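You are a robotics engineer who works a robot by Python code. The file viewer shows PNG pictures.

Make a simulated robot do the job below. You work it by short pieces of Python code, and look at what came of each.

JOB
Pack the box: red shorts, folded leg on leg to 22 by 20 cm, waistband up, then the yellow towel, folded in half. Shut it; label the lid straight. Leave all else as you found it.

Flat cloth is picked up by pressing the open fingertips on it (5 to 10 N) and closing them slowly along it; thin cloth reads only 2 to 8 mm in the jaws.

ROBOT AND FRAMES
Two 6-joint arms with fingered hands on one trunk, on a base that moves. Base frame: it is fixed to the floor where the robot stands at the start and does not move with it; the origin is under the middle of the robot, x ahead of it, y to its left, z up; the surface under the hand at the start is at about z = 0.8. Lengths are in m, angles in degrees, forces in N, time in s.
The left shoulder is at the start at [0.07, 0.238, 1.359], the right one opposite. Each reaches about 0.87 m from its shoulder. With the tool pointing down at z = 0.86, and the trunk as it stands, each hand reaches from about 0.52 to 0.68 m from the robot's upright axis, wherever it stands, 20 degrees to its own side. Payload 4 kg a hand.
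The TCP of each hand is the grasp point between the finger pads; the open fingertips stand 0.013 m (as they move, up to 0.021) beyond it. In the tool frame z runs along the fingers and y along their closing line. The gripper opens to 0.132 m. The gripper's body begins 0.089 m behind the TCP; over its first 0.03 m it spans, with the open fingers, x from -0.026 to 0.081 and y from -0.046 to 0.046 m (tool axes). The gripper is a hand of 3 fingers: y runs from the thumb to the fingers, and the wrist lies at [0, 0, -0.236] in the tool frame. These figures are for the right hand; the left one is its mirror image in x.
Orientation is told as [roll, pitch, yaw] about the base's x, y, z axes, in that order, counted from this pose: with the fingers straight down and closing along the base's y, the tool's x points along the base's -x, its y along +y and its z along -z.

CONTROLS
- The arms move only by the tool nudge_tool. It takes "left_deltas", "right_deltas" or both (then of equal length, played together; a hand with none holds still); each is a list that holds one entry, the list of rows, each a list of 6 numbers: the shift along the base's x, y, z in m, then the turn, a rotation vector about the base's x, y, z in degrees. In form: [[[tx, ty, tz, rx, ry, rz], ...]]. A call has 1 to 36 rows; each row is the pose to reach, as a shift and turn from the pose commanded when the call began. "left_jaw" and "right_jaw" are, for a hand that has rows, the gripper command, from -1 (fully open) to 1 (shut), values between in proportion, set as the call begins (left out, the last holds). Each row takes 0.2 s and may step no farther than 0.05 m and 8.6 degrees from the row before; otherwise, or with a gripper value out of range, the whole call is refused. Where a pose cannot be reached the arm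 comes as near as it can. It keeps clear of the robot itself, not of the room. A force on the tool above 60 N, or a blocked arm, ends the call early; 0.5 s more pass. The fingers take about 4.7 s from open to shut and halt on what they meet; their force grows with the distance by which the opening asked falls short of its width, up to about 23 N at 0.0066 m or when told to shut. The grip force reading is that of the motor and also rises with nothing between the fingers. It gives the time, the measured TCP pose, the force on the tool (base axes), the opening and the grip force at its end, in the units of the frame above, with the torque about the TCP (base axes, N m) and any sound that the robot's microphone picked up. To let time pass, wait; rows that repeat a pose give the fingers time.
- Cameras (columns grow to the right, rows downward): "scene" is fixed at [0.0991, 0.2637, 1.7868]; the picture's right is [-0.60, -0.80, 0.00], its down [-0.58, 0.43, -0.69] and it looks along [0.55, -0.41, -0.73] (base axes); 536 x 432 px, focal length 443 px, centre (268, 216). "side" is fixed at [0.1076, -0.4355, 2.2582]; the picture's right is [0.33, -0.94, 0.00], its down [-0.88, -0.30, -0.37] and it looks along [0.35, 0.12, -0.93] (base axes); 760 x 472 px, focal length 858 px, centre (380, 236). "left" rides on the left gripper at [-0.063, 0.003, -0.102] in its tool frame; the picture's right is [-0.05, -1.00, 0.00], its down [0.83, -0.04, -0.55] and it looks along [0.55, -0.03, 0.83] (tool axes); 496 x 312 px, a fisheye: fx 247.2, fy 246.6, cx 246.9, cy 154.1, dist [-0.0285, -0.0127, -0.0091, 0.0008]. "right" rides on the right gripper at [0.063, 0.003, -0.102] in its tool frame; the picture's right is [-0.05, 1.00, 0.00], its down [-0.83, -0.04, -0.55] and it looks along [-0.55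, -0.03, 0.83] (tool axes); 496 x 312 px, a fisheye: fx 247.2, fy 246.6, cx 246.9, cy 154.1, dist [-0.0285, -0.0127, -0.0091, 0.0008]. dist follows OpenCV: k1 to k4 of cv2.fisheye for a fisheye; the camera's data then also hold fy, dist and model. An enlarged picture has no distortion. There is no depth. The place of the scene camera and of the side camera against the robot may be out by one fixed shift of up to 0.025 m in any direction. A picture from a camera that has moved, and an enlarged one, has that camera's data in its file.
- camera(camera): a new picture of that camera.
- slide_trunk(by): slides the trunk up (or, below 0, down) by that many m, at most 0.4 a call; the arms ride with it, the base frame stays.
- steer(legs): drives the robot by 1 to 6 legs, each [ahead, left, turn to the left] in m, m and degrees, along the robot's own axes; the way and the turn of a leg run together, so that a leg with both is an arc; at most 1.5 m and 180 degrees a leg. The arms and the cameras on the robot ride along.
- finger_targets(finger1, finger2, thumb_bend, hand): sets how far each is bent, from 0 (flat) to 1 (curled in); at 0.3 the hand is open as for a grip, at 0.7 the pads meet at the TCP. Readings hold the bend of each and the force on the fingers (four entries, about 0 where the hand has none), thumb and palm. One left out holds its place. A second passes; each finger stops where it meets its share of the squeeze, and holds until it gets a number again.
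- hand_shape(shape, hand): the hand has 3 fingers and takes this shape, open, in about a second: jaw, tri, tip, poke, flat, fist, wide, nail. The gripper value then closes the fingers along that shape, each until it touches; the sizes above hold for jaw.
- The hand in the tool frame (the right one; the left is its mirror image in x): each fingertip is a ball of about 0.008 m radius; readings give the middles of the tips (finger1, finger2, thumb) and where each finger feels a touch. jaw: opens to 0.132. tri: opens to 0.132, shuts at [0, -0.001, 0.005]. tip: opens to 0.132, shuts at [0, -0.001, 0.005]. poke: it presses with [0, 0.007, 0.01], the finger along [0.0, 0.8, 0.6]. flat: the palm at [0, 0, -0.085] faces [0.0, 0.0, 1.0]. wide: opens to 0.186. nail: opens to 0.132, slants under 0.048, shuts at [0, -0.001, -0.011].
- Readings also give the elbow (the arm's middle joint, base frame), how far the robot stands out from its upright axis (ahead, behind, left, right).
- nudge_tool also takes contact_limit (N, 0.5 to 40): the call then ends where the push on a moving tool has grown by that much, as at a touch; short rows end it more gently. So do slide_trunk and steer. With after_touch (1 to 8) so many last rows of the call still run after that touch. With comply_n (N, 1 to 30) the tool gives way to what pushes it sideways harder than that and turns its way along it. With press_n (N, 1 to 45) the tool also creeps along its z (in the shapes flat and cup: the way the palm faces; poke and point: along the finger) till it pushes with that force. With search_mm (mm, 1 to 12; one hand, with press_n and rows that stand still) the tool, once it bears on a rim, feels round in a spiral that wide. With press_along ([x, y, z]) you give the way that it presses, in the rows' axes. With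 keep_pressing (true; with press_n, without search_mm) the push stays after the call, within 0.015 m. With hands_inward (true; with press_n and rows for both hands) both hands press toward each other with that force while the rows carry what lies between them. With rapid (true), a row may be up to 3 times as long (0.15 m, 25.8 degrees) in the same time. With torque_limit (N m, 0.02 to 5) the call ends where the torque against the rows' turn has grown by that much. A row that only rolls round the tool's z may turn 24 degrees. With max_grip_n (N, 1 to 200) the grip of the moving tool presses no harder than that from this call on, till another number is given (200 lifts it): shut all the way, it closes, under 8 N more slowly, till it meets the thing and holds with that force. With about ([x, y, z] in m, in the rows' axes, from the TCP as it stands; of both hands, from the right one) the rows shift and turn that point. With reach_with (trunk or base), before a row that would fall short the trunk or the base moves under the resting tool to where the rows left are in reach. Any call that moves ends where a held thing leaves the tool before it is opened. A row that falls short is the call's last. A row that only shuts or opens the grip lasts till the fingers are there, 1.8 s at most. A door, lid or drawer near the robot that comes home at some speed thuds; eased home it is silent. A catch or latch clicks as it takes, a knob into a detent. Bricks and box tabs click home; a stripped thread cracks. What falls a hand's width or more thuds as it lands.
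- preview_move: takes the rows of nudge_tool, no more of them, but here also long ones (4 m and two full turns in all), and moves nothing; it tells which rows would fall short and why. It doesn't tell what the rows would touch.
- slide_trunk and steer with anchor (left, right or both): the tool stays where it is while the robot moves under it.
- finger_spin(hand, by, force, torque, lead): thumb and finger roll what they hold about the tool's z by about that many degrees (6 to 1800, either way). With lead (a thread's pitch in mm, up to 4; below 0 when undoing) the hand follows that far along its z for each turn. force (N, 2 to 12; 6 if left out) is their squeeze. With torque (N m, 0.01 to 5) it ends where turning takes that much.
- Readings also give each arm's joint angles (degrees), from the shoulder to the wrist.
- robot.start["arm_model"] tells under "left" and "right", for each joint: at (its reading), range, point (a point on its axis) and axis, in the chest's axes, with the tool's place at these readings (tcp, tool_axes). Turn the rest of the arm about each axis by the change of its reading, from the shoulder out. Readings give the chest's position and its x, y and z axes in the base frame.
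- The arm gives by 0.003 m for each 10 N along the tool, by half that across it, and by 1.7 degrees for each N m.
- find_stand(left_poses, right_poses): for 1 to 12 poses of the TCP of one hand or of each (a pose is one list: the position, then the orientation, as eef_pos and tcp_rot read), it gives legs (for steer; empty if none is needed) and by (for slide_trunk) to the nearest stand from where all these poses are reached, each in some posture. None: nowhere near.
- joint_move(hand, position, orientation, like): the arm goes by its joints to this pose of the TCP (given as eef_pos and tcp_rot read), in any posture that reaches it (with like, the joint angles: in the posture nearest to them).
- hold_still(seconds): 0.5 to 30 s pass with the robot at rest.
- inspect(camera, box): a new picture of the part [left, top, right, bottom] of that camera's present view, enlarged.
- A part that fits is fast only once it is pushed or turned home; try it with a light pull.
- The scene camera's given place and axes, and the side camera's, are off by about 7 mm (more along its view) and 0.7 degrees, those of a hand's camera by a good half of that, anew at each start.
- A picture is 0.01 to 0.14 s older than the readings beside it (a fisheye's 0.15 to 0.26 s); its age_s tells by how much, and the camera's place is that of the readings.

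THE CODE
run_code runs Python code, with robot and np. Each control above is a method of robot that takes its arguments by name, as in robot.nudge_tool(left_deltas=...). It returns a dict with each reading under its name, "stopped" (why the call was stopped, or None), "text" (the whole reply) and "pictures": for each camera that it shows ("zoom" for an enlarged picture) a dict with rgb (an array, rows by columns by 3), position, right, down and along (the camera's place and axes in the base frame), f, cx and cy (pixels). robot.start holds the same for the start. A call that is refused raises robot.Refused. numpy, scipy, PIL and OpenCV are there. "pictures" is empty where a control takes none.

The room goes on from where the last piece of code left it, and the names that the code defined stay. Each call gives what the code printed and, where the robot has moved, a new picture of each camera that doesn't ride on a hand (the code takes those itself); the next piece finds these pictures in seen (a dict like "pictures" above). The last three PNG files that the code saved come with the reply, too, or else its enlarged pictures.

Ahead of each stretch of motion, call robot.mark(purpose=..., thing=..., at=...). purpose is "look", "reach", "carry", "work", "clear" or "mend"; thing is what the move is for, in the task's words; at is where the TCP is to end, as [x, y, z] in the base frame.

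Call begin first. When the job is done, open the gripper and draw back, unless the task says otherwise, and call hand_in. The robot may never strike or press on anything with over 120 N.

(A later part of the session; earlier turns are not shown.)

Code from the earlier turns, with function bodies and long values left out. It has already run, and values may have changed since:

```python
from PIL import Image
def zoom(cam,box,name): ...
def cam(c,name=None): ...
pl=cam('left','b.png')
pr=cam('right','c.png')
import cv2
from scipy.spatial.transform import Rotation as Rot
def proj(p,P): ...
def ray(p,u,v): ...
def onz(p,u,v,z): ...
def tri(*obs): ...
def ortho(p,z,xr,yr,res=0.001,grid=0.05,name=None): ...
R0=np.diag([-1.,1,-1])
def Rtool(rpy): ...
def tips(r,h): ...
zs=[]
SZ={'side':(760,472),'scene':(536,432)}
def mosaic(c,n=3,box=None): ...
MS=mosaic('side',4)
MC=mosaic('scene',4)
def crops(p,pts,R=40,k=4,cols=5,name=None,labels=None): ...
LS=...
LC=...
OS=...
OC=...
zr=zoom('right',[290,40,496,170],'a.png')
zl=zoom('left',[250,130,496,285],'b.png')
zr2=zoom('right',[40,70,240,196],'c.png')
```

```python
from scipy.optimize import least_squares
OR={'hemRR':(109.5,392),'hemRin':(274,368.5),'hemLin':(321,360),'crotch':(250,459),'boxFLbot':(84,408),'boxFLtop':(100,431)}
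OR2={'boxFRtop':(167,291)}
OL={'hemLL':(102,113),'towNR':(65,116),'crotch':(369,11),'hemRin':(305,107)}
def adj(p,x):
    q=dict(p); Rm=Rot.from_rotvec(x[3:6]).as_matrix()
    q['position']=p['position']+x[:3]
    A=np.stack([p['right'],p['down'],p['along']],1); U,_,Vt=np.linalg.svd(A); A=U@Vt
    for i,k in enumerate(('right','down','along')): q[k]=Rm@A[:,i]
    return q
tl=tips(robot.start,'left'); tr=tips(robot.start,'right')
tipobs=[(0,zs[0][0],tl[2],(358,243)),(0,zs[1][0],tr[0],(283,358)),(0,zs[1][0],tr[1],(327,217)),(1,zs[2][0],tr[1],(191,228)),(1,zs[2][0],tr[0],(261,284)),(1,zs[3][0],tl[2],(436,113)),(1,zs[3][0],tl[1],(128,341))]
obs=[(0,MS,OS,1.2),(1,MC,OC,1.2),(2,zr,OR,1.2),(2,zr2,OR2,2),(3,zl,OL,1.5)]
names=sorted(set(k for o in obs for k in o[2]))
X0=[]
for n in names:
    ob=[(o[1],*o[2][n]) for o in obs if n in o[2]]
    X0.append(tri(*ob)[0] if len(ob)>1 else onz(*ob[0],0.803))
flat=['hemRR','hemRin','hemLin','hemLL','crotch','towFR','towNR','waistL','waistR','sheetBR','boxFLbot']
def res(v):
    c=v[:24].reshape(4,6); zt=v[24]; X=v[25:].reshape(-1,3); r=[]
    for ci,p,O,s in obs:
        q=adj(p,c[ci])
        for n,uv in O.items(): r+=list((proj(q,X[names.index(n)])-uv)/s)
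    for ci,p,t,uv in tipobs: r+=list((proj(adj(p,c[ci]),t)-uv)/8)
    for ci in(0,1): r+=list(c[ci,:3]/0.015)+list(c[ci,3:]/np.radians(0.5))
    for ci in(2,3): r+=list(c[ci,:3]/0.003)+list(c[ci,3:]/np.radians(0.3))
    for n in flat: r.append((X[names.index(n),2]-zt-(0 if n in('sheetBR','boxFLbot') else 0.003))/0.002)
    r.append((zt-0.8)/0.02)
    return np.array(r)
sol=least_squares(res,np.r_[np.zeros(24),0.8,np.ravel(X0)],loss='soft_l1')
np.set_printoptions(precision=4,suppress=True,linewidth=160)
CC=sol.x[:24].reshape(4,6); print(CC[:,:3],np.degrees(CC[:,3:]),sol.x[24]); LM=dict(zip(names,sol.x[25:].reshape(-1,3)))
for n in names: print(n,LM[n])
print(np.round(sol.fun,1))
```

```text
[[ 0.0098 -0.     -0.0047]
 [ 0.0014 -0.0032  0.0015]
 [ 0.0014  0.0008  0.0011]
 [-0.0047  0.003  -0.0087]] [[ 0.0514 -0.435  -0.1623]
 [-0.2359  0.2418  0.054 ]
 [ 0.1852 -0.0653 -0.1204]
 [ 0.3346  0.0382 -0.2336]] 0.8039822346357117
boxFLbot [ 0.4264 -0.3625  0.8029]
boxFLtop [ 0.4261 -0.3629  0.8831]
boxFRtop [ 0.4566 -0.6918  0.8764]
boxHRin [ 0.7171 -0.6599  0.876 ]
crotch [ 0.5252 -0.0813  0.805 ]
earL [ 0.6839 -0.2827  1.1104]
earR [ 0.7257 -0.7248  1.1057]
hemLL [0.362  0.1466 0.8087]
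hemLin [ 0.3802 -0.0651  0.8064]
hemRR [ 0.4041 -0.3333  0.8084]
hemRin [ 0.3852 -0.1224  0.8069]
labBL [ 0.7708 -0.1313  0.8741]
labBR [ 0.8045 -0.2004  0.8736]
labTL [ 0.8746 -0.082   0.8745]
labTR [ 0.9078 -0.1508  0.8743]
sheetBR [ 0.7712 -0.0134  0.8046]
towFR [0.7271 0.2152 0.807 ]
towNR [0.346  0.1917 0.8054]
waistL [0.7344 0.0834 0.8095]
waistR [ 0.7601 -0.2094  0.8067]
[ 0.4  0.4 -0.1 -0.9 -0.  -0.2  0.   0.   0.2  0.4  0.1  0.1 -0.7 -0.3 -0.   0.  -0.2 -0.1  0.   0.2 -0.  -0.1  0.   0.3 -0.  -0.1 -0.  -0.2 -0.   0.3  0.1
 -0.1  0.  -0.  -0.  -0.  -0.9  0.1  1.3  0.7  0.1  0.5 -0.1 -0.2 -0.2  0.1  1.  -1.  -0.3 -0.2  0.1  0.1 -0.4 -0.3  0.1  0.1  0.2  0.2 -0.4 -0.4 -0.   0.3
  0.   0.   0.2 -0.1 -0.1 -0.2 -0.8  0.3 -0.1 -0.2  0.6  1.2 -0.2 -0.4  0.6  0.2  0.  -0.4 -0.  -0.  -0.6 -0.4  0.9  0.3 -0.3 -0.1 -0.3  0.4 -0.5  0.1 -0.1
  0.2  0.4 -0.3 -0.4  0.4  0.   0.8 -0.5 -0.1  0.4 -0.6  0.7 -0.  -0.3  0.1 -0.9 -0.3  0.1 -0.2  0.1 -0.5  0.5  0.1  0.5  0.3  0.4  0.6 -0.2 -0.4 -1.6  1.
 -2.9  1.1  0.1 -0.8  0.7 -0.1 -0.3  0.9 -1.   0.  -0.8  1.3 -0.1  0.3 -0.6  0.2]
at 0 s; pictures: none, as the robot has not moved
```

```python
def fix(p,c): return adj(p,CC[{'side':0,'scene':1}[c]])
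MSf=fix(MS,'side'); MCf=fix(MC,'scene')
im=Image.fromarray(MS['rgb']).resize((1520,944),Image.LANCZOS); im.save('a.png')
im=Image.fromarray(MC['rgb']).resize((1340,1080),Image.LANCZOS); im.save('b.png')
z=zoom('right',[100,0,420,100],'c.png')
for uv in [(234,335),(345,0),(262,277)]: print('leftwall floor',onz(zr,*uv,0))
for uv in [(90,288),(195,285)]: print('base low',onz(zr,*uv,0.05))
for zz in (0.2,0.3):
  for uv in [(100,255),(130,283),(225,272),(258,235),(330,20),(160,118),(268,113)]: print('base top',zz,uv,onz(zr,*uv,zz))
print('right wall floor',onz(zr2,345,50,0),onz(zr2,330,0,0),onz(zr2,365,120,0))
print('table corner',onz(zr2,67,202,0.803))
```

```text
c.png (496, 496, 3) {'position': array([ 0.3181, -0.4437,  1.1157]), 'right': array([ 0.0506,  0.9987, -0.0012]), 'down': array([ 0.831 , -0.0414,  0.5547]), 'along': array([ 0.554 , -0.0291, -0.832 ]), 'f': 250.2, 'cx': 214.4, 'cy': 401.3, 'age_s': 0.24}
leftwall floor [0.4047 0.4542 0.    ]
leftwall floor [-0.3183  0.3914  0.    ]
leftwall floor [0.2148 0.4713 0.    ]
base low [ 0.2189 -0.1984  0.05  ]
base low [0.23   0.1927 0.05  ]
base top 0.2 (100, 255) [ 0.1563 -0.2113  0.2   ]
base top 0.2 (130, 283) [ 0.2268 -0.1065  0.2   ]
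base top 0.2 (225, 272) [0.2152 0.1851 0.2   ]
base top 0.2 (258, 235) [0.1368 0.2447 0.2   ]
base top 0.2 (330, 20) [-0.184   0.2258  0.2   ]
base top 0.2 (160, 118) [-0.0799 -0.099   0.2   ]
base top 0.2 (268, 113) [-0.0737  0.1585  0.2   ]
base top 0.3 (100, 255) [ 0.1739 -0.2367  0.3   ]
base top 0.3 (130, 283) [ 0.2368 -0.1433  0.3   ]
base top 0.3 (225, 272) [0.2264 0.1164 0.3   ]
base top 0.3 (258, 235) [0.1566 0.1696 0.3   ]
base top 0.3 (330, 20) [-0.1292  0.1527  0.3   ]
base top 0.3 (160, 118) [-0.0364 -0.1367  0.3   ]
base top 0.3 (268, 113) [-0.0309  0.0927  0.3   ]
right wall floor [ 0.3226 -0.8294  0.    ] [ 0.2277 -0.8369  0.    ] [ 0.4759 -0.8199  0.    ]
table corner [ 0.4105 -0.8054  0.803 ]
at 0 s; pictures: a.png, b.png, c.png
```

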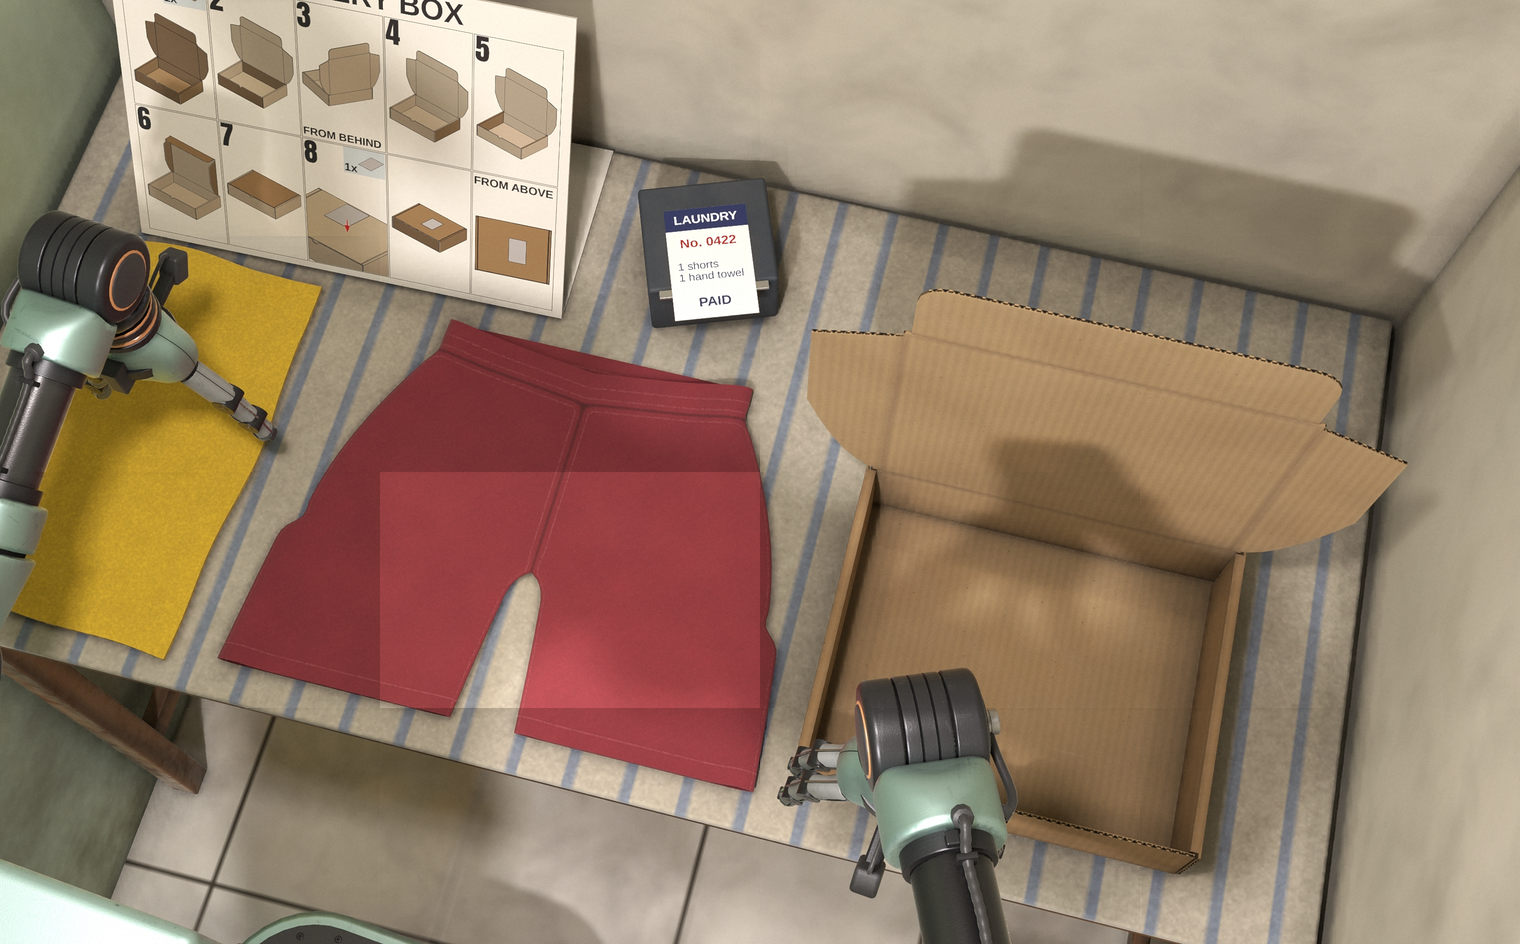

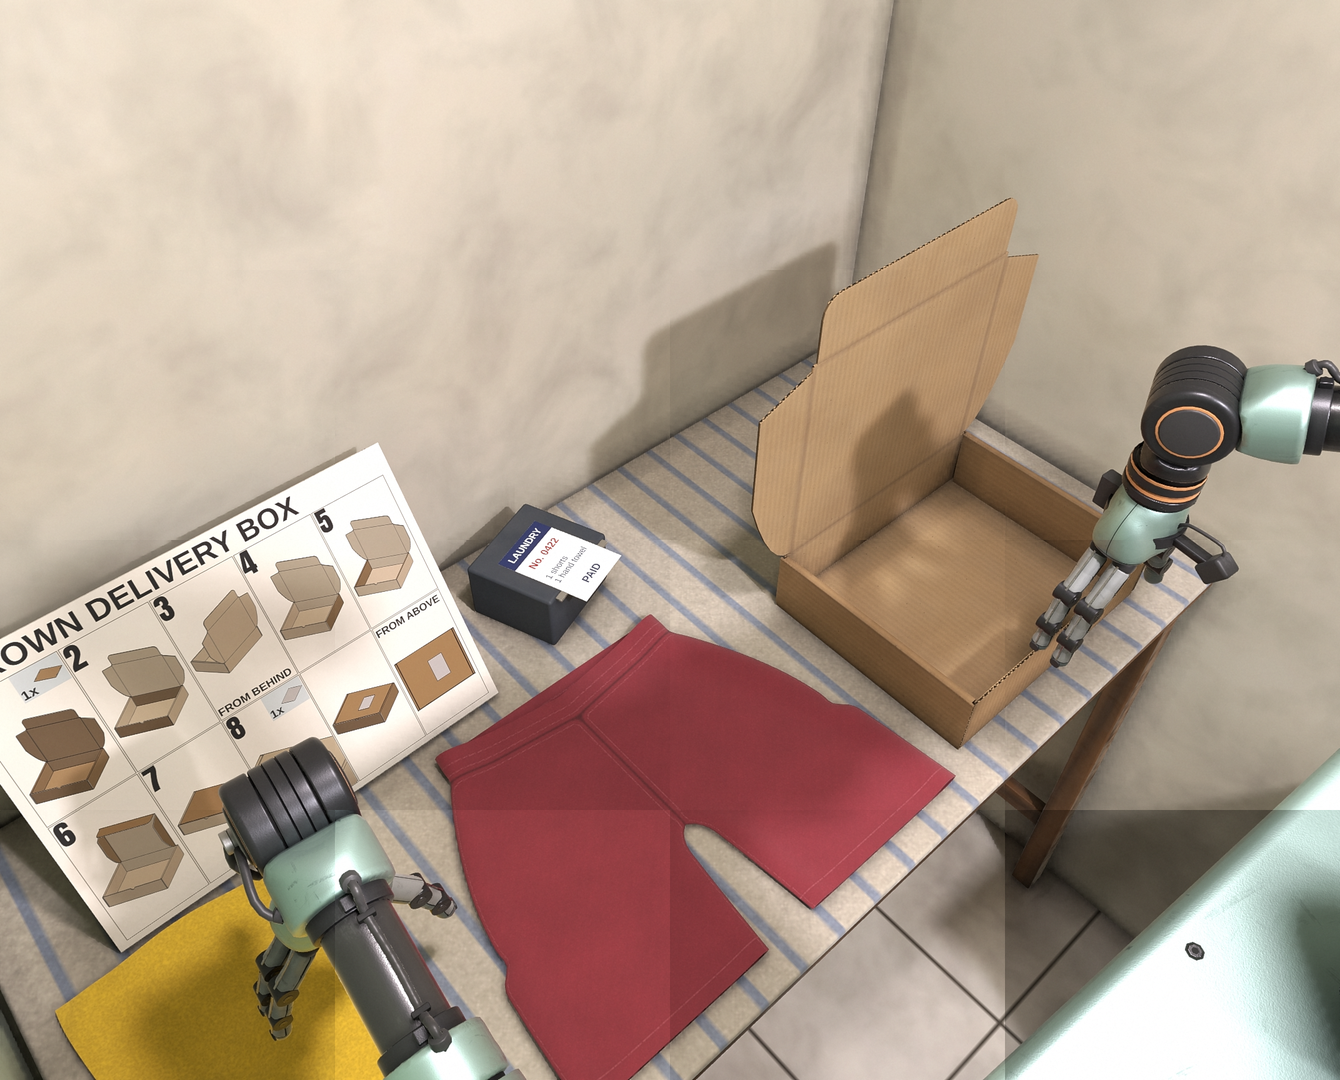

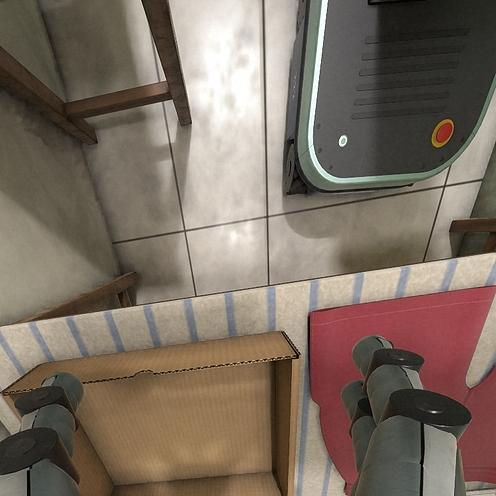

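```python
zb=z
for uv in [(187,124),(92,143),(133,275),(452,230)]: print(uv,onz(zb,*uv,0))
z=zoom('right',[60,0,260,60],'a.png')
AM=robot.start['arm_model']
JI=[0,1,3,4,5,6]
def rodr(a,t):
    K=np.array([[0,-a[2],a[1]],[a[2],0,-a[0]],[-a[1],a[0],0]]); return np.eye(3)+np.sin(t)*K+(1-np.cos(t))*K@K
ARM={}
for h in('left','right'):
    m=AM[h]; ax=np.array(m['axis'])[JI]; ax/=np.linalg.norm(ax,axis=1)[:,None]
    Rt=np.array(m['tool_axes']).T; U,_,Vt=np.linalg.svd(Rt); Rt=U@Vt
    ARM[h]=dict(q0=np.array(m['at'])[JI],rng=np.array(m['range'])[JI],pt=np.array(m['point'])[JI],ax=ax,tcp=np.array(m['tcp']),Rt=Rt)
def fk(h,q):
    a=ARM[h]; Rm=np.eye(3); t=np.zeros(3); P=[]; A=[]
    for i in range(6):
        P.append(Rm@a['pt'][i]+t); A.append(Rm@a['ax'][i])
        Ri=rodr(a['ax'][i],np.radians(q[i]-a['q0'][i])); ti=a['pt'][i]-Ri@a['pt'][i]
        t=Rm@ti+t; Rm=Rm@Ri
    return Rm@a['tcp']+t,Rm@a['Rt'],np.array(P),np.array(A)
for h in ARM:
    p,Rm,P,A=fk(h,np.zeros(6)); print(h,p,'\n',Rm,'\n',P,'\n',A)
print(robot.find_stand(left_poses=[[0.39,0.12,0.815,0,0,0]],right_poses=[[0.715,0.06,0.815,0,0,0]])['text'])
```

```text
(187, 124) [ 0.0308 -0.5151  0.    ]
(92, 143) [ 0.0569 -0.8211  0.    ]
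(133, 275) [ 0.4366 -0.778   0.    ]
(452, 230) [0.3486 0.428  0.    ]
a.png (496, 496, 3) {'position': array([ 0.3181, -0.4437,  1.1157]), 'right': array([ 0.0506,  0.9987, -0.0012]), 'down': array([ 0.831 , -0.0414,  0.5547]), 'along': array([ 0.554 , -0.0291, -0.832 ]), 'f': 361.3, 'cx': 473.2, 'cy': 516.4, 'age_s': 0.24}
left [ 0.0688  0.2381 -0.8722] 
 [[-0.      1.      0.0021]
 [ 1.      0.     -0.001 ]
 [-0.001   0.0021 -1.    ]] 
 [[ 0.067   0.1693  0.0004]
 [ 0.067   0.2391  0.0003]
 [ 0.0976  0.2387 -0.3202]
 [ 0.0679  0.2386 -0.4212]
 [ 0.0684  0.2384 -0.6358]
 [ 0.0684  0.2384 -0.6908]] 
 [[ 0.     -1.      0.0011]
 [ 1.     -0.0001  0.0021]
 [-0.0001 -1.      0.001 ]
 [-0.0021  0.001   1.    ]
 [ 0.     -1.      0.001 ]
 [-0.0021  0.001   1.    ]]
right [ 0.0691 -0.2371 -0.8716] 
 [[-0.0001  1.      0.0024]
 [ 1.      0.0001 -0.0011]
 [-0.0011  0.0024 -1.    ]] 
 [[ 0.067  -0.1664  0.0008]
 [ 0.067  -0.2362  0.0008]
 [ 0.0977 -0.2366 -0.3197]
 [ 0.0681 -0.2366 -0.4208]
 [ 0.0686 -0.237  -0.6353]
 [ 0.0687 -0.237  -0.6903]] 
 [[ 0.     -1.      0.0011]
 [-1.     -0.     -0.0023]
 [ 0.0001 -1.      0.0011]
 [ 0.0022 -0.0011 -1.    ]
 [ 0.     -1.      0.0011]
 [ 0.0024 -0.0011 -1.    ]]
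legs: None
by: None
at 0 s; pictures: scene, side, a.png
```

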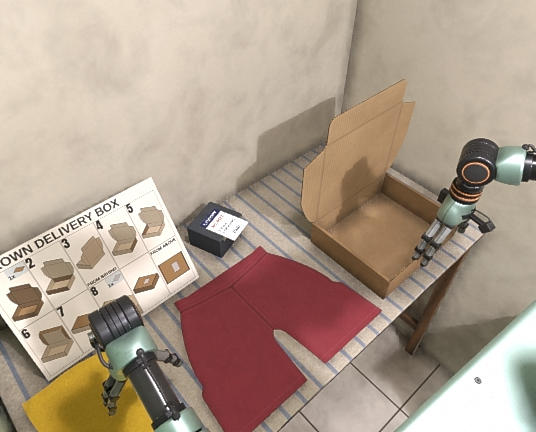

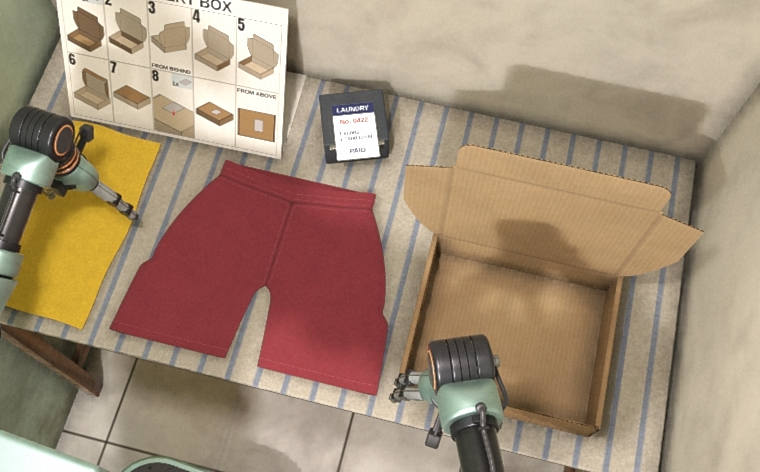

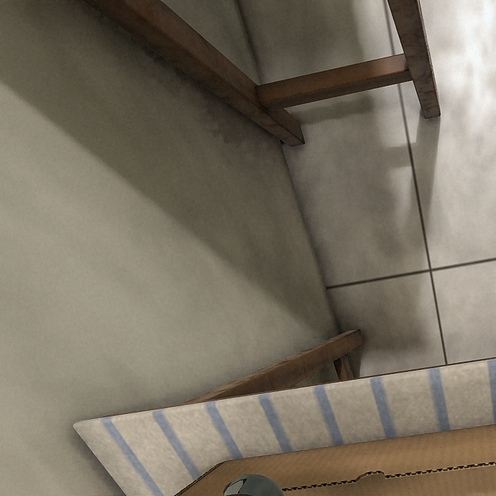

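```python
za=zoom('right',[60,0,400,40],'a.png')
zc=zoom('left',[330,215,470,290],'b.png')
zd=zoom('left',[60,200,300,312],'c.png')
```

```text
a.png (496, 496, 3) {'position': array([ 0.3181, -0.4437,  1.1157]), 'right': array([ 0.0506,  0.9987, -0.0012]), 'down': array([ 0.831 , -0.0414,  0.5547]), 'along': array([ 0.554 , -0.0291, -0.832 ]), 'f': 223.1, 'cx': 292.1, 'cy': 424.8, 'age_s': 0.24}
b.png (496, 496, 3) {'position': array([0.6072, 0.2393, 1.0029]), 'right': array([ 0.0527, -0.9986, -0.0004]), 'down': array([-0.8298, -0.044 ,  0.5563]), 'along': array([-0.5555, -0.029 , -0.831 ]), 'f': 263.8, 'cx': -69.9, 'cy': -69.9, 'age_s': 0.227}
c.png (496, 496, 3) {'position': array([0.6072, 0.2393, 1.0029]), 'right': array([ 0.0527, -0.9986, -0.0004]), 'down': array([-0.8298, -0.044 ,  0.5563]), 'along': array([-0.5555, -0.029 , -0.831 ]), 'f': 310.5, 'cx': 414.8, 'cy': 42.3, 'age_s': 0.227}
at 0 s; pictures: a.png, b.png, c.png
```

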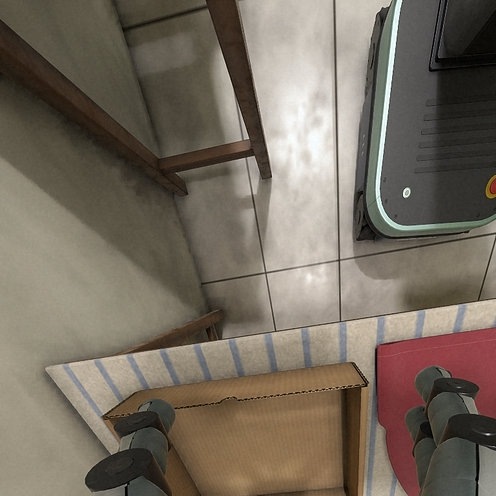

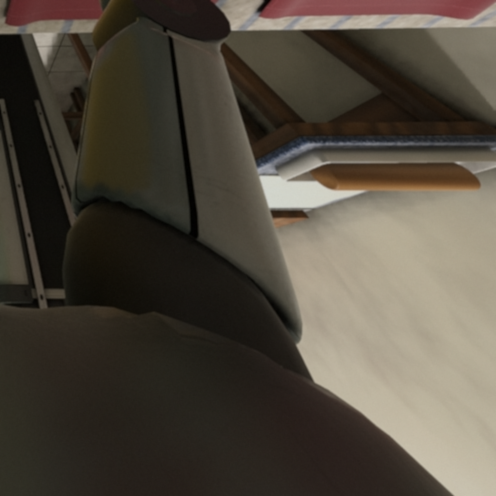

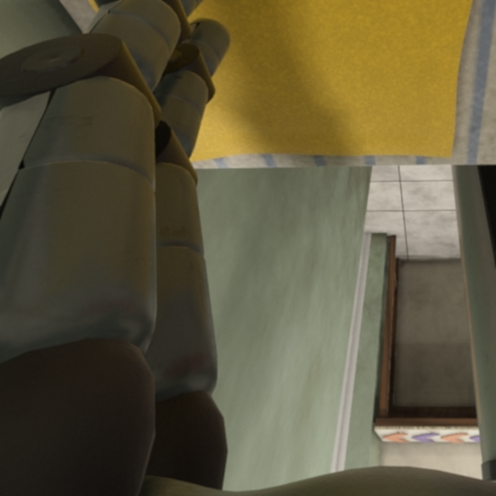

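```python
TH=np.radians(5.0); U=np.array([np.cos(TH),np.sin(TH),0]); V=np.array([-np.sin(TH),np.cos(TH),0]); Z=np.array([0,0,1.])
def T(u,v,z=0): return u*U+v*V+z*Z
def uv(p): p=np.asarray(p); return np.stack([p@U,p@V,p@Z],-1)
for n in names: print(n,uv(LM[n]))
print('legs',uv([0.0308,-0.5151,0]),uv([0.0569,-0.8211,0]),'Lwall',uv([0.4047,0.4542,0]),uv([0.2148,0.4713,0]),'Rwall',uv([0.3226,-0.8294,0]),'tablecorner',uv([0.4105,-0.8054,0.8]))
for px in[(298,122),(298,136),(320,150),(335,190)]:
    d=ray(zc,*px); t=(0.0-zc['position']@U)/(d@U); print(px,uv(zc['position']+t*d))
for px in [(126,862),(190,700),(55,200),(130,150),(1392,320),(1320,940)]:
    print(px,uv(onz(MSf,px[0]*2,px[1]*2,0 if px[1] in(862,700) else 0.803)))
def Rx(a): return rodr(np.array([1.,0,0]),np.radians(a))
def Ry(a): return rodr(np.array([0,1.,0]),np.radians(a))
def Rz(a): return rodr(np.array([0,0,1.]),np.radians(a))
EU=np.array([0.0306,0,-0.3205]); EF=np.array([-0.0306,0,-0.3156]); LT=0.2364
RZ0=np.array([[0,1.,0],[1,0,0],[0,0,-1]])
RNG=ARM['left']['rng']
def wrap(a): return (a+180)%360-180
def ikc(h,p,Rm):
    "all solutions in chest frame: list of (q, margin, elbow, wrist)"
    s=1 if h=='left' else -1
    S=np.array([0.067,0.2378*s,0]); w=p-LT*Rm[:,2]; d=w-S; D=np.linalg.norm(d)
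    a=np.linalg.norm(EU); b=np.linalg.norm(EF); c=(D*D-a*a-b*b)/(2*a*b)
    if abs(c)>1: return []
    off=np.degrees(np.arctan2(EU[0],-EU[2])-np.arctan2(EF[0],-EF[2]))
    e=np.degrees(np.arccos(c))+off
    w0=EU+Ry(-e)@EF; out=[]
    sn=s*d[1]/(-w0[2])
    if abs(sn)>1: return []
    r0=np.degrees(np.arcsin(sn))
    for r in(r0,180-r0):
        w1=Rx(s*r)@w0
        q1=wrap(np.degrees(np.arctan2(d[0],-d[2])-np.arctan2(w1[0],-w1[2])))
        R1=Ry(-q1)@Rx(s*r); R3=R1@Ry(-e); M=R3.T@Rm@RZ0.T
        be=np.degrees(np.arccos(np.clip(M[2,2],-1,1))); al=np.degrees(np.arctan2(M[1,2],M[0,2])); ga=np.degrees(np.arctan2(M[2,1],-M[2,0]))
        for A,B,G in((al,be,ga),(al+180,-be,ga+180)):
            q=np.array([q1,r,e,wrap(s*A),-B,wrap(s*G)])
            mg=min((q-RNG[:,0]).min(),(RNG[:,1]-q).min())
            out.append((q,mg,S+R1@EU,w))
    return out
def ik(h,p,Rm,st,qref=None):
    "st=(x,y,heading,chest z)"
    Rb=Rz(st[2]); c=np.array([st[0],st[1],st[3]])
    so=ikc(h,Rb.T@(np.asarray(p)-c),Rb.T@Rm)
    if not so: return None
    if qref is None: q,mg,e,w=max(so,key=lambda t:min(t[1],10)-0.001*abs(t[0][3])-0.001*t[0][1])
    else: q,mg,e,w=min(so,key=lambda t:np.abs(t[0]-qref).sum()+(300 if t[1]<-3 else 0))
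    return dict(q=q,mg=mg,el=Rb@e+c,wr=Rb@w+c,sh=Rb@np.array([0.067,0.2378*(1 if h=='left' else -1),0])+c)
def stand(r):
    c=r['chest position']; return (c[0],c[1],r['robot x, y, heading'][2],c[2])
st0=stand(robot.start)
for h in('left','right'): print(ik(h,robot.start[h+'_eef_pos'],Rtool(robot.start[h+'_tcp_rot']),st0),robot.start[h+'_joint angles'])
```

```text
boxFLbot [ 0.3931 -0.3983  0.8029]
boxFLtop [ 0.3929 -0.3987  0.8831]
boxFRtop [ 0.3946 -0.729   0.8764]
boxHRin [ 0.6568 -0.7199  0.876 ]
crotch [ 0.5161 -0.1268  0.805 ]
earL [ 0.6567 -0.3413  1.1104]
earR [ 0.6597 -0.7853  1.1057]
hemLL [0.3734 0.1145 0.8087]
hemLin [ 0.373  -0.098   0.8064]
hemRR [ 0.3735 -0.3672  0.8084]
hemRin [ 0.373  -0.1555  0.8069]
labBL [ 0.7564 -0.198   0.8741]
labBR [ 0.784  -0.2698  0.8736]
labTL [ 0.8641 -0.1579  0.8745]
labTR [ 0.8912 -0.2294  0.8743]
sheetBR [ 0.7671 -0.0805  0.8046]
towFR [0.7431 0.151  0.807 ]
towNR [0.3614 0.1608 0.8054]
waistL [0.7389 0.0191 0.8095]
waistR [ 0.739  -0.2749  0.8067]
legs [-0.0142 -0.5158  0.    ] [-0.0149 -0.8229  0.    ] Lwall [0.4427 0.4172 0.    ] [0.2551 0.4508 0.    ] Rwall [ 0.2491 -0.8544  0.    ] tablecorner [ 0.3387 -0.8381  0.8   ]
(298, 122) [-0.     -0.5155  0.7818]
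(298, 136) [ 0.     -0.4901  0.8043]
(320, 150) [-0.     -0.5051  0.8257]
(335, 190) [-0.     -0.4662  0.8786]
(126, 862) [0.2511 0.4439 0.    ]
(190, 700) [0.474  0.4422 0.    ]
(55, 200) [0.7725 0.4378 0.803 ]
(130, 150) [0.844  0.3884 0.803 ]
(1392, 320) [ 0.9586 -0.8458  0.803 ]
(1320, 940) [ 0.3688 -0.849   0.803 ]
{'q': array([  24.7996,    0.1927,   81.0221,    0.1819, -105.9218,   90.0688]), 'mg': np.float64(9.078232193831639), 'el': array([0.2326, 0.2371, 1.0807]), 'wr': array([0.5446, 0.2368, 1.1373]), 'sh': array([0.0704, 0.2363, 1.3588])} [24.6, 0.0, 0.0, 81.5, 0.0, -106.0, 90.0]
{'q': array([-12.6406,  79.6954, 115.8495,  75.2644, -83.0597, -64.4964]), 'mg': np.float64(28.15047581130115), 'el': array([ 0.0863, -0.5547,  1.2962]), 'wr': array([ 0.381 , -0.4469,  1.2503]), 'sh': array([ 0.0696, -0.2393,  1.3588])} [-16.7, 86.1, 0.0, 116.2, 78.9, -76.7, -63.1]
at 0 s; pictures: none, as the robot has not moved
```

```python
from scipy.interpolate import CubicSpline, PchipInterpolator
from scipy.spatial.transform import Slerp
def RT(yaw=0,roll=0,pitch=0):
    "tool orientation in the table frame: yaw about z first, then roll about U, pitch about V"
    return Rz(5)@Ry(pitch)@Rx(roll)@Rz(yaw)@R0
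def ST(u,v,hd,z=1.359):
    p=T(u,v); return (p[0],p[1],hd+5,z)
def orthoT(p,z,ur,vr,res=0.001,grid=0.05,name=None):
    q=dict(p)
    for k in('position','right','down','along'): q[k]=uv(p[k])
    return ortho(q,z,ur,vr,res,grid,name)
def ev(h,poses,st):
    out=[];q=None
    for p,Rm in poses:
        s=ik(h,p,Rm,st,q)
        if s is None: return None
        q=s['q']; out.append(s)
    return out
print('towFL',uv(onz(MCf,88,1617,0.807)))
orthoT(MSf,0.807,(0.3,0.8),(-0.42,0.45),0.0008,name='a.png')
poses=[(T(0.49,0.075,0.82),RT()),(T(0.49,0.0,0.93),RT()),(T(0.49,-0.127,1.0),RT()),(T(0.49,-0.31,0.83),RT()),(T(0.55,-0.23,0.83),RT(90)),(T(0.53,-0.564,1.1),RT(90)),(T(0.48,-0.564,0.85),RT(90))]
best=[]
for u in(-0.04,0,0.04,0.08):
  for v in(-0.12,-0.08,-0.04,0,0.04):
    for hd in(5,10,15,20,25,30):
      for z in(1.359,1.42,1.48):
        o=ev('right',poses[:4],ST(u,v,hd,z))
        if o is None: continue
        mg=min(min(s['mg'] for s in o),min(s['q'][2] for s in o)-22)
        o2=[ik('right',*p,ST(u,v,hd,z)) for p in poses[4:]]
        best.append((round(mg,1),u,v,hd,z,[None if s is None else round(s['mg']) for s in o2]))
best.sort(key=lambda t:-t[0])
for b in best[:25]: print(b)
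```

```text
towFL [0.7444 0.4052 0.807 ]
(np.float64(19.8), -0.04, 0.04, 30, 1.48, [21, None, None])
(np.float64(18.7), 0, 0.04, 30, 1.48, [22, None, None])
(np.float64(17.3), 0.04, 0.04, 30, 1.48, [13, None, None])
(np.float64(14.9), 0, 0, 30, 1.48, [11, None, 25])
(np.float64(14.7), -0.04, 0, 30, 1.48, [16, None, None])
(np.float64(14.3), 0, 0.04, 25, 1.48, [15, None, None])
(np.float64(14.0), 0.08, 0.04, 30, 1.48, [18, None, 33])
(np.float64(13.9), -0.04, 0.04, 25, 1.48, [14, None, None])
(np.float64(13.4), 0.04, 0, 30, 1.48, [15, None, 36])
(np.float64(13.1), 0.04, 0.04, 25, 1.48, [16, None, 17])
(np.float64(10.4), -0.04, -0.04, 30, 1.48, [11, None, 18])
(np.float64(10.2), -0.04, 0, 25, 1.48, [9, None, None])
(np.float64(10.1), -0.04, 0.04, 20, 1.48, [7, 11, None])
(np.float64(10.0), 0.08, 0, 30, 1.48, [19, None, 24])
(np.float64(10.0), 0.08, 0.04, 25, 1.48, [12, None, 36])
(np.float64(9.5), -0.04, 0.04, 30, 1.42, [26, None, None])
(np.float64(9.5), 0, -0.04, 30, 1.48, [13, None, 10])
(np.float64(9.4), 0, 0, 25, 1.48, [10, None, 24])
(np.float64(9.3), 0, 0.04, 20, 1.48, [9, None, None])
(np.float64(9.1), 0.04, 0.04, 20, 1.48, [10, None, 19])
(np.float64(9.0), 0.04, 0, 25, 1.48, [10, None, 16])
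(np.float64(8.9), 0.04, -0.04, 30, 1.48, [17, None, 29])
(np.float64(8.1), 0, 0.04, 30, 1.42, [16, None, 34])
(np.float64(8.0), -0.04, 0, 30, 1.42, [12, None, 16])
(np.float64(7.7), 0, 0, 30, 1.42, [18, None, 27])
at 0 s; pictures: a.png
```

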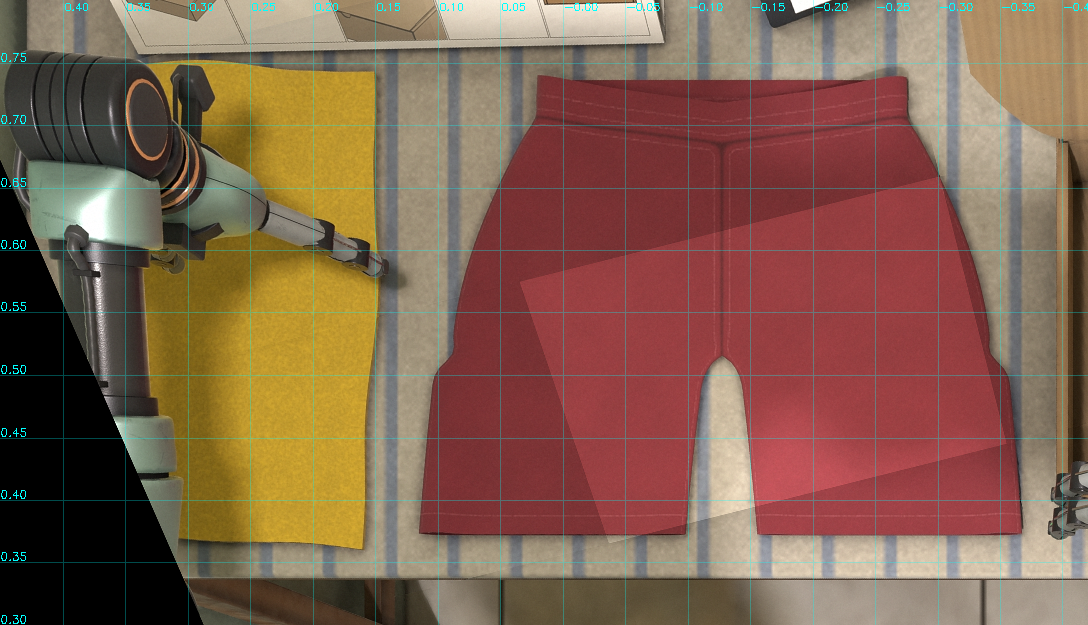

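```python
LAST=dict(robot.start)
def pose(h,r=None):
    r=r or LAST; return np.array(r[h+'_eef_pos']),Rtool(r[h+'_tcp_rot'])
def show(r,hands=('left','right')):
    global LAST
    LAST={**LAST,**r}
    print('t=%.1f stopped=%s'%(r['time'],r['stopped']), 'base',uv([*LAST['chest position']]).round(4),'hd %.1f'%(LAST['robot x, y, heading'][2]-5))
    for h in hands:
        p,Rm=pose(h); e=Rot.from_matrix(Rz(-5)@Rm@R0).as_euler('zxy',degrees=True)
        print(' ',h,'uvz',uv(p).round(4),'yaw,roll,pitch',e.round(1),'F',uv(LAST[h+'_force']).round(1),'open',LAST[h+'_opening'],'grip',LAST[h+'_finger_force'],'ff',LAST[h+'_finger forces'],'q',LAST[h+'_joint angles'])
    for k in r:
        if 'sound' in k or 'heard' in k: print('  ',k,r[k])
    known=('time','left_','right_','trunk travel','robot x','stands out','chest ')
    ex=[l for l in r['text'].splitlines() if not l.startswith(known)]
    if ex: print('  ',' | '.join(ex))
    return r
def curve(wps,N=400):
    P=np.array([w[0] for w in wps]); Rs=Rot.from_matrix([w[1] for w in wps])
    da=np.degrees((Rs[1:]*Rs[:-1].inv()).magnitude())
    d=np.maximum(np.maximum(np.linalg.norm(np.diff(P,axis=0),axis=1),da*0.003),1e-4); s=np.r_[0,np.cumsum(d)]
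    ss=np.linspace(0,s[-1],N)
    return (PchipInterpolator(s,P)(ss) if len(wps)>2 else P[0]+np.outer(ss/s[-1],P[1]-P[0])),Slerp(s,Rs)(np.clip(ss,0,s[-1]))
def prof(n,a=0.25):
    t=np.arange(1,n+1)/n; vm=1/(1-a)
    return np.where(t<a,vm*t*t/(2*a),np.where(t>1-a,1-vm*(1-t)**2/(2*a),vm*(t-a/2)))
def sample(P,Rs,n,a=0.25):
    i=prof(n,a)*(len(P)-1) if a>0 else np.arange(1,n+1)/n*(len(P)-1)
    i=np.clip(i,0,len(P)-1); k=np.arange(len(P))
    return np.stack([np.interp(i,k,P[:,j]) for j in range(3)],1),Slerp(k,Rs)(i)
def plan(paths,step=0.04,ang=8.0,n=None,a=0.25,starts=None):
    cs={}
    for h,w in paths.items():
        s0=starts[h] if starts and h in starts else pose(h)
        cs[h]=(s0,curve([s0]+list(w)))
    for m in range(n or 1,200):
        ok=True; out={}
        for h,(s0,(P,Rs)) in cs.items():
            p,r=sample(P,Rs,m,a); pp=np.vstack([s0[0],p]); rr=Rot.concatenate([Rot.from_matrix(s0[1]),r])
            if np.linalg.norm(np.diff(pp,axis=0),axis=1).max()>step or np.degrees((rr[1:]*rr[:-1].inv()).magnitude()).max()>ang: ok=False;break
            out[h]=(p,r,np.hstack([p-s0[0],(r*Rot.from_matrix(s0[1]).inv()).as_rotvec(degrees=True)]))
        if ok: return out
def check(pl,st=None,verbose=True):
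    st=st or stand(LAST); good=True
    for h,(p,r,rows) in pl.items():
        q=np.array(LAST[h+'_joint angles'])[JI]; mg=99; dq=0; vs=[]; bad=[]; els=[]
        for i in range(len(p)):
            s=ik(h,p[i],r[i].as_matrix(),st,q)
            if s is None: bad.append(i); continue
            if s['mg']<0: bad.append(i)
            mg=min(mg,s['mg']); dq=max(dq,np.abs(s['q']-q).max()); q=s['q']; els.append(uv(s['el'])); vs+= [uv(s['el'])[1],uv(s['wr'])[1]]
        if verbose: print(' plan',h,'rows',len(p),'margin %.0f maxdq %.0f'%(mg,dq),'v range %.2f %.2f'%(min(vs or [0]),max(vs or [0])),'bad',bad,'qend',q.round(0),'elbow',els[-1].round(2) if els else None)
        good&=not bad and max(vs)<0.375 and min(vs)>-0.79
    return good
def run(pl,hold=0,**kw):
    a={h+'_deltas':[np.vstack([v[2]]+[v[2][-1:]]*hold).round(5).tolist()] for h,v in pl.items()}
    return show(robot.nudge_tool(**a,**kw),tuple(pl))
def preview(pl):
    print(robot.preview_move(**{h+'_deltas':[v[2].round(5).tolist()] for h,v in pl.items()})['text'])
def jaw(op): return float(np.clip(1-2*op/0.132,-1,1))
def goto(u,v,hd,**kw):
    x,y,h0=LAST['robot x, y, heading']; d=Rz(-h0)@(T(u,v)-np.array([x,y,0]))
    return show(robot.steer(legs=[[float(d[0]),float(d[1]),float(hd+5-h0)]],**kw))
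def carry_to(p,Rm,st_from,st_to):
    "pose now that becomes (p,Rm) once the base has gone from st_from to st_to"
    Rd=Rz(st_from[2]-st_to[2]); return Rd@(p-np.array([st_to[0],st_to[1],st_to[3]]))+np.array([st_from[0],st_from[1],st_from[3]]),Rd@Rm
SA=ST(0.04,0.0,25,1.45)
pL=carry_to(T(0.50,0.30,1.0),RT(0),st0,SA); print(pL[0])
pl1=plan({'left':[pL]}); check(pl1); preview(pl1)
o=ev('right',poses[:4],SA); print([(s['q'].round(0),uv(s['el']).round(2)) for s in o])
```

```text
[0.5468 0.0751 0.9088]
 plan left rows 6 margin 2 maxdq 5 v range 0.03 0.21 bad [] qend [  27.  -21.   73.  -19. -102.   71.] elbow [0.24 0.1  1.11]
left hand would fall short: row 4, 5, 6 (row 4: the arm would meet the robot's body; short by 0.033 m and 5.0 degrees; no clear posture reaches the last pose from here; it does with the base -0.071 m ahead and -0.071 to the left; it does with the tool turned by [-14.0, 6.0, 0.0] degrees about the base axes; with reach_with the robot looks for a place from which the rows are in reach)
left fingertips at the last pose, as now bent (base frame): [[0.588, 0.138, 0.905], [0.566, 0.148, 0.905], [0.514, 0.008, 0.906]]
[(array([  7., -15.,  71., -15., -79., -60.]), array([ 0.23, -0.08,  1.15])), (array([  -1.,  -10.,  102.,  -10., -101.,  -67.]), array([ 0.2 , -0.13,  1.13])), (array([  -9.,   22.,  122.,   23., -111.,  -53.]), array([ 0.24, -0.3 ,  1.15])), (array([-24.,  41.,  89.,  41., -66., -66.]), array([ 0.23, -0.41,  1.22]))]
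at 0 s; pictures: scene, side
```

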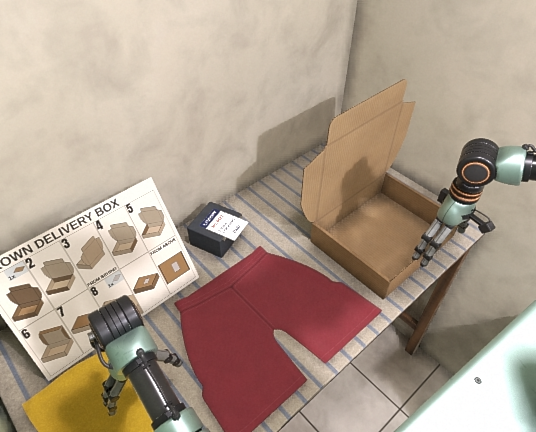

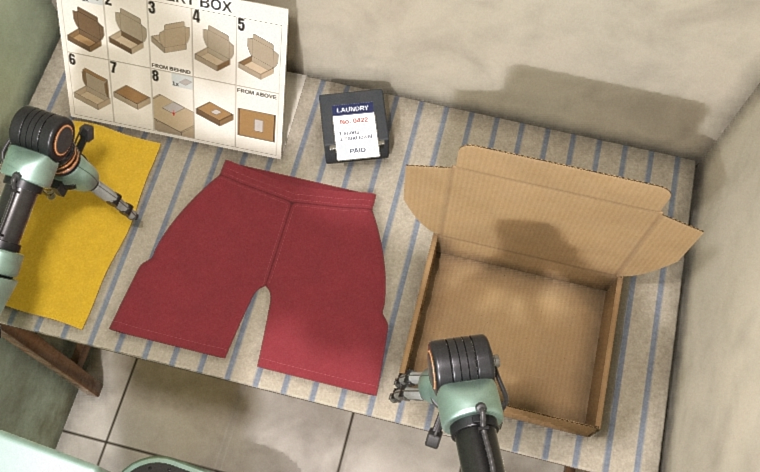

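```python
def prev1(h,p,Rm):
    p0,R0_=pose(h); row=np.r_[p-p0,Rot.from_matrix(Rm@R0_.T).as_rotvec(degrees=True)]
    return robot.preview_move(**{h+'_deltas':[[row.round(5).tolist()]]})
c0=np.array(LAST['chest position'])
for q1,e in[(-15,100),(0,85),(15,80),(30,70),(45,50),(60,40)]:
    s=''
    for r_ in(-6,-9,-12,-15,-18,-21):
        p,Rm,_,_=fk('left',np.array([q1,r_,e,0,-80,70]))
        t=prev1('left',p+c0,Rm)['text']
        s+=' %d:%s'%(r_,'X' if 'fall short' in t else 'ok')
    print(q1,e,s)
print(t); print(prev1('left',pose('left')[0]+[0,0,0.01],pose('left')[1]).keys())
```

```text
-15 100  -6:ok -9:ok -12:X -15:X -18:X -21:X
0 85  -6:ok -9:ok -12:X -15:X -18:X -21:X
15 80  -6:ok -9:ok -12:X -15:X -18:X -21:X
30 70  -6:ok -9:ok -12:ok -15:X -18:X -21:X
45 50  -6:ok -9:ok -12:ok -15:ok -18:X -21:X
60 40  -6:ok -9:ok -12:ok -15:ok -18:ok -21:X
left hand would fall short: row 1 (row 1: the arm would meet the robot's body; short by 0.133 m and 16.0 degrees; the last pose is in reach with the trunk moved by 0.05 m; with reach_with the robot looks for a place from which the rows are in reach)
left fingertips at the last pose, as now bent (base frame): [[0.77, 0.016, 1.053], [0.752, 0.029, 1.043], [0.671, -0.096, 1.055]]
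dict_keys(['stopped', 'text', 'every row is in reach', 'left fingertips at the last pose, as now bent (base frame)', 'pictures'])
at 0 s; pictures: scene, side
```

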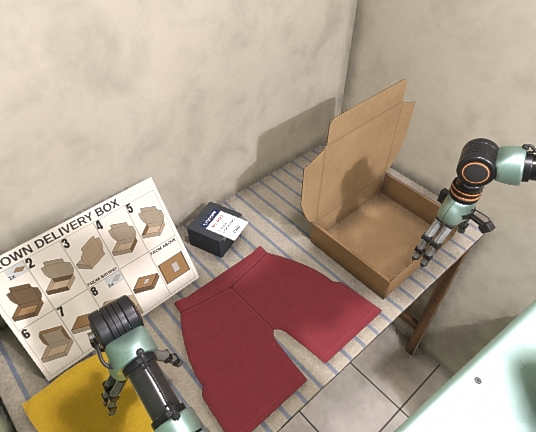

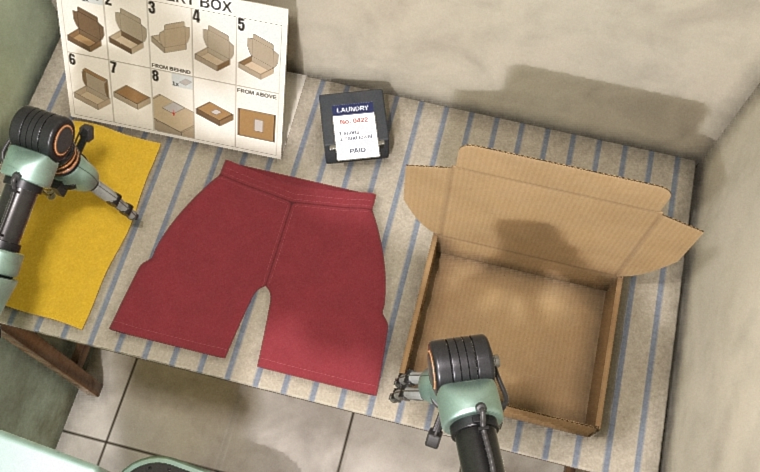

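```python
_ikc=ikc
def ikc(h,p,Rm):
    out=[]
    for q,mg,e,w in _ikc(h,p,Rm):
        lim=-10-max(0,q[0]-15)*0.2
        out.append((q,min(mg,(q[1]-lim)*2),e,w))
    return out
def base_clear(u,v,hd):
    "least gap of the base outline to side table, walls"
    pts=[]
    for sx in(-1,1):
        for sy in(-1,1):
            for a in np.radians(np.arange(0,91,15)):
                pts.append([sx*(0.19+0.06*np.cos(a)),sy*(0.19+0.06*np.sin(a)),0])
    for t in np.linspace(-0.19,0.19,20): pts+=[[t,.25,0],[t,-.25,0],[.25,t,0],[-.25,t,0]]
    P=np.array(pts)@Rz(hd).T+[u,v,0]
    d=np.hypot(np.maximum(P[:,0]-0.01,0),np.maximum(P[:,1]+0.49,0))
    return min(d.min(),0.40-P[:,1].max(),P[:,1].min()+0.78)
def search(req,us,vs,hds,zs,extra=[],top=15,minclear=0.03):
    best=[]
    for u in us:
      for v in vs:
        for hd in hds:
          bc=base_clear(u,v,hd)
          if bc<minclear: continue
          for z in zs:
            st=ST(u,v,hd,z); mg=99
            for h,ps in req:
                o=ev(h,ps,st)
                if o is None: mg=None;break
                for s in o:
                    mg=min(mg,s['mg'],s['q'][2]-25,(0.39-uv(s['el'])[1])*300,(uv(s['el'])[1]+0.80)*300,abs(s['q'][4])-5)
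            if mg is None: continue
            o2=[ik(h,*p,st) for h,p in extra]
            best.append((round(float(mg),1),round(float(u),3),round(float(v),3),hd,z,round(float(bc),2),[None if s is None else round(s['mg']) for s in o2]))
    best.sort(key=lambda t:-t[0])
    for b in best[:top]: print(b)
    return best
fold=[(T(0.49,0.07,0.82),RT()),(T(0.49,0.0,0.91),RT()),(T(0.49,-0.127,0.96),RT()),(T(0.49,-0.25,0.92),RT()),(T(0.49,-0.33,0.83),RT())]
ex=[('left',(T(0.55,-0.23,0.83),RT(-90))),('left',(T(0.71,-0.2,0.83),RT(-90))),('left',(T(0.41,-0.23,0.85),RT(-90))),('right',(T(0.53,-0.564,0.85),RT(-90)))]
b=search([('left',fold)],[-0.05,0,0.05,0.1,0.15],[-0.25,-0.2,-0.15,-0.1,-0.05],[-10,-20,-30,-40,-50],[1.359,1.42,1.48],ex,top=30)
```

```text
(16.7, 0.0, -0.1, -50, 1.48, 0.06, [35, None, 18, None])
(16.5, -0.05, -0.1, -50, 1.48, 0.06, [38, None, 28, None])
(12.6, 0.0, -0.05, -50, 1.48, 0.11, [30, None, 8, None])
(10.3, -0.05, -0.05, -50, 1.42, 0.11, [34, None, 20, None])
(8.5, 0.05, -0.1, -50, 1.48, 0.06, [31, 25, 4, None])
(7.4, 0.0, -0.05, -50, 1.42, 0.11, [30, None, 6, None])
(6.7, -0.05, -0.1, -50, 1.42, 0.06, [32, None, 22, None])
(6.6, 0.0, -0.1, -40, 1.48, 0.06, [25, None, -2, None])
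(6.1, -0.05, -0.1, -40, 1.42, 0.06, [28, None, 7, None])
(5.4, 0.05, -0.05, -50, 1.48, 0.11, [26, None, -5, None])
(2.4, 0.1, -0.15, -50, 1.48, 0.04, [32, 44, -2, None])
(0.9, 0.0, -0.1, -40, 1.42, 0.06, [25, None, -6, None])
(0.9, 0.05, -0.05, -50, 1.42, 0.11, [27, 39, -10, None])
(-1.8, 0.0, -0.05, -40, 1.42, 0.11, [19, None, -15, None])
(-1.9, 0.05, -0.15, -40, 1.48, 0.04, [26, None, -4, None])
(-2.0, 0.1, -0.1, -50, 1.48, 0.08, [26, 41, -12, None])
(-2.6, 0.0, -0.15, -30, 1.48, 0.04, [18, None, -10, None])
(-3.4, -0.05, -0.1, -40, 1.359, 0.06, [22, None, 4, None])
(-4.6, 0.1, -0.2, -40, 1.48, 0.03, [27, 40, -6, None])
(-5.4, -0.05, -0.1, -30, 1.359, 0.07, [17, None, -20, None])
(-5.4, -0.05, -0.05, -40, 1.359, 0.11, [24, None, -7, None])
(-5.8, 0.05, -0.1, -40, 1.48, 0.08, [16, None, -14, None])
(-5.9, 0.05, -0.15, -40, 1.42, 0.04, [26, 38, -10, None])
(-6.0, 0.15, -0.2, -50, 1.48, 0.04, [32, 43, -8, None])
(-6.4, 0.1, -0.1, -50, 1.42, 0.08, [25, 32, -21, None])
(-6.6, 0.0, -0.1, -40, 1.359, 0.06, [18, 27, -12, None])
(-6.8, 0.1, -0.05, -50, 1.48, 0.12, [18, 36, -19, None])
(-8.1, 0.15, -0.15, -50, 1.48, 0.08, [26, 41, -19, None])
(-8.5, 0.0, -0.05, -40, 1.359, 0.11, [18, None, -22, None])
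(-10.2, 0.0, -0.15, -30, 1.42, 0.04, [15, None, -16, None])
at 0 s; pictures: none, as the robot has not moved
```

```python
def sweep(st1,st2,anch=(),n=6,poses_=None):
    for t in np.linspace(0,1,n):
        st=tuple(np.array(st1)*(1-t)+np.array(st2)*t); s_='%.1f gap %.2f'%(t,base_clear(*uv([st[0],st[1],0])[:2],st[2]-5))
        for h in('left','right'):
            p,Rm=(poses_ or {}).get(h) or pose(h)
            if h not in anch: p,Rm=carry_to(p,Rm,st,st1)
            s=ik(h,p,Rm,st)
            s_+=' | %s tcp %s '%(h[0],uv(p).round(2))+('NONE' if s is None else 'mg %.0f el %s'%(s['mg'],uv(s['el']).round(2))+(' q %s'%s['q'].round(0) if h in anch else ''))
        print(s_)
SB=ST(0.0,-0.1,-48,1.47)
sweep(st0[:3]+(1.47,),SB,('left',),poses_={'right':(pose('right')[0]+[0,0,0.11],pose('right')[1])})
o=ev('left',fold,SB); print([(s['q'].round(0),round(s['mg']),uv(s['el']).round(2)) for s in o])
```

```text
0.0 gap 0.14 | l tcp [0.56 0.19 0.9 ] mg 23 el [0.25 0.22 1.19] q [ 25.   0.  61.   0. -86.  90.] | r tcp [ 0.34 -0.48  1.12] mg 28 el [ 0.04 -0.56  1.4 ]
0.2 gap 0.13 | l tcp [0.56 0.19 0.9 ] mg 27 el [0.25 0.24 1.18] q [ 16.  13.  72.  12. -88.  95.] | r tcp [ 0.27 -0.54  1.12] mg 28 el [-0.05 -0.58  1.4 ]
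0.4 gap 0.13 | l tcp [0.56 0.19 0.9 ] mg 29 el [0.26 0.27 1.19] q [  5.  27.  79.  27. -86. 102.] | r tcp [ 0.18 -0.6   1.12] mg 28 el [-0.13 -0.58  1.4 ]
0.6 gap 0.12 | l tcp [0.56 0.19 0.9 ] mg 39 el [0.29 0.3  1.24] q [-10.  44.  84.  45. -76. 112.] | r tcp [ 0.1  -0.64  1.12] mg 28 el [-0.21 -0.58  1.4 ]
0.8 gap 0.08 | l tcp [0.56 0.19 0.9 ] mg 34 el [0.34 0.31 1.32] q [-32.  62.  86.  64. -56. 120.] | r tcp [ 0.01 -0.66  1.12] mg 28 el [-0.29 -0.56  1.4 ]
1.0 gap 0.06 | l tcp [0.56 0.19 0.9 ] mg 0 el [0.44 0.24 1.42] q [-66.  82.  85. -87.  24. -59.] | r tcp [-0.08 -0.68  1.12] mg 28 el [-0.35 -0.53  1.4 ]
[(array([-35.,  42.,  89.,  43., -55., 137.]), 31, array([0.31, 0.23, 1.26])), (array([-35.,  51., 109.,  43., -67., 154.]), 18, array([0.35, 0.24, 1.29])), (array([-13.,  28., 112.,  27., -97., 148.]), 18, array([0.31, 0.13, 1.19])), (array([  4.,   4.,  92.,   4., -96., 138.]), 19, array([ 0.28, -0.02,  1.15])), (array([ 19.,  -3.,  55.,  -3., -75., 140.]), 16, array([ 0.3 , -0.1 ,  1.18]))]
at 0 s; pictures: none, as the robot has not moved
```

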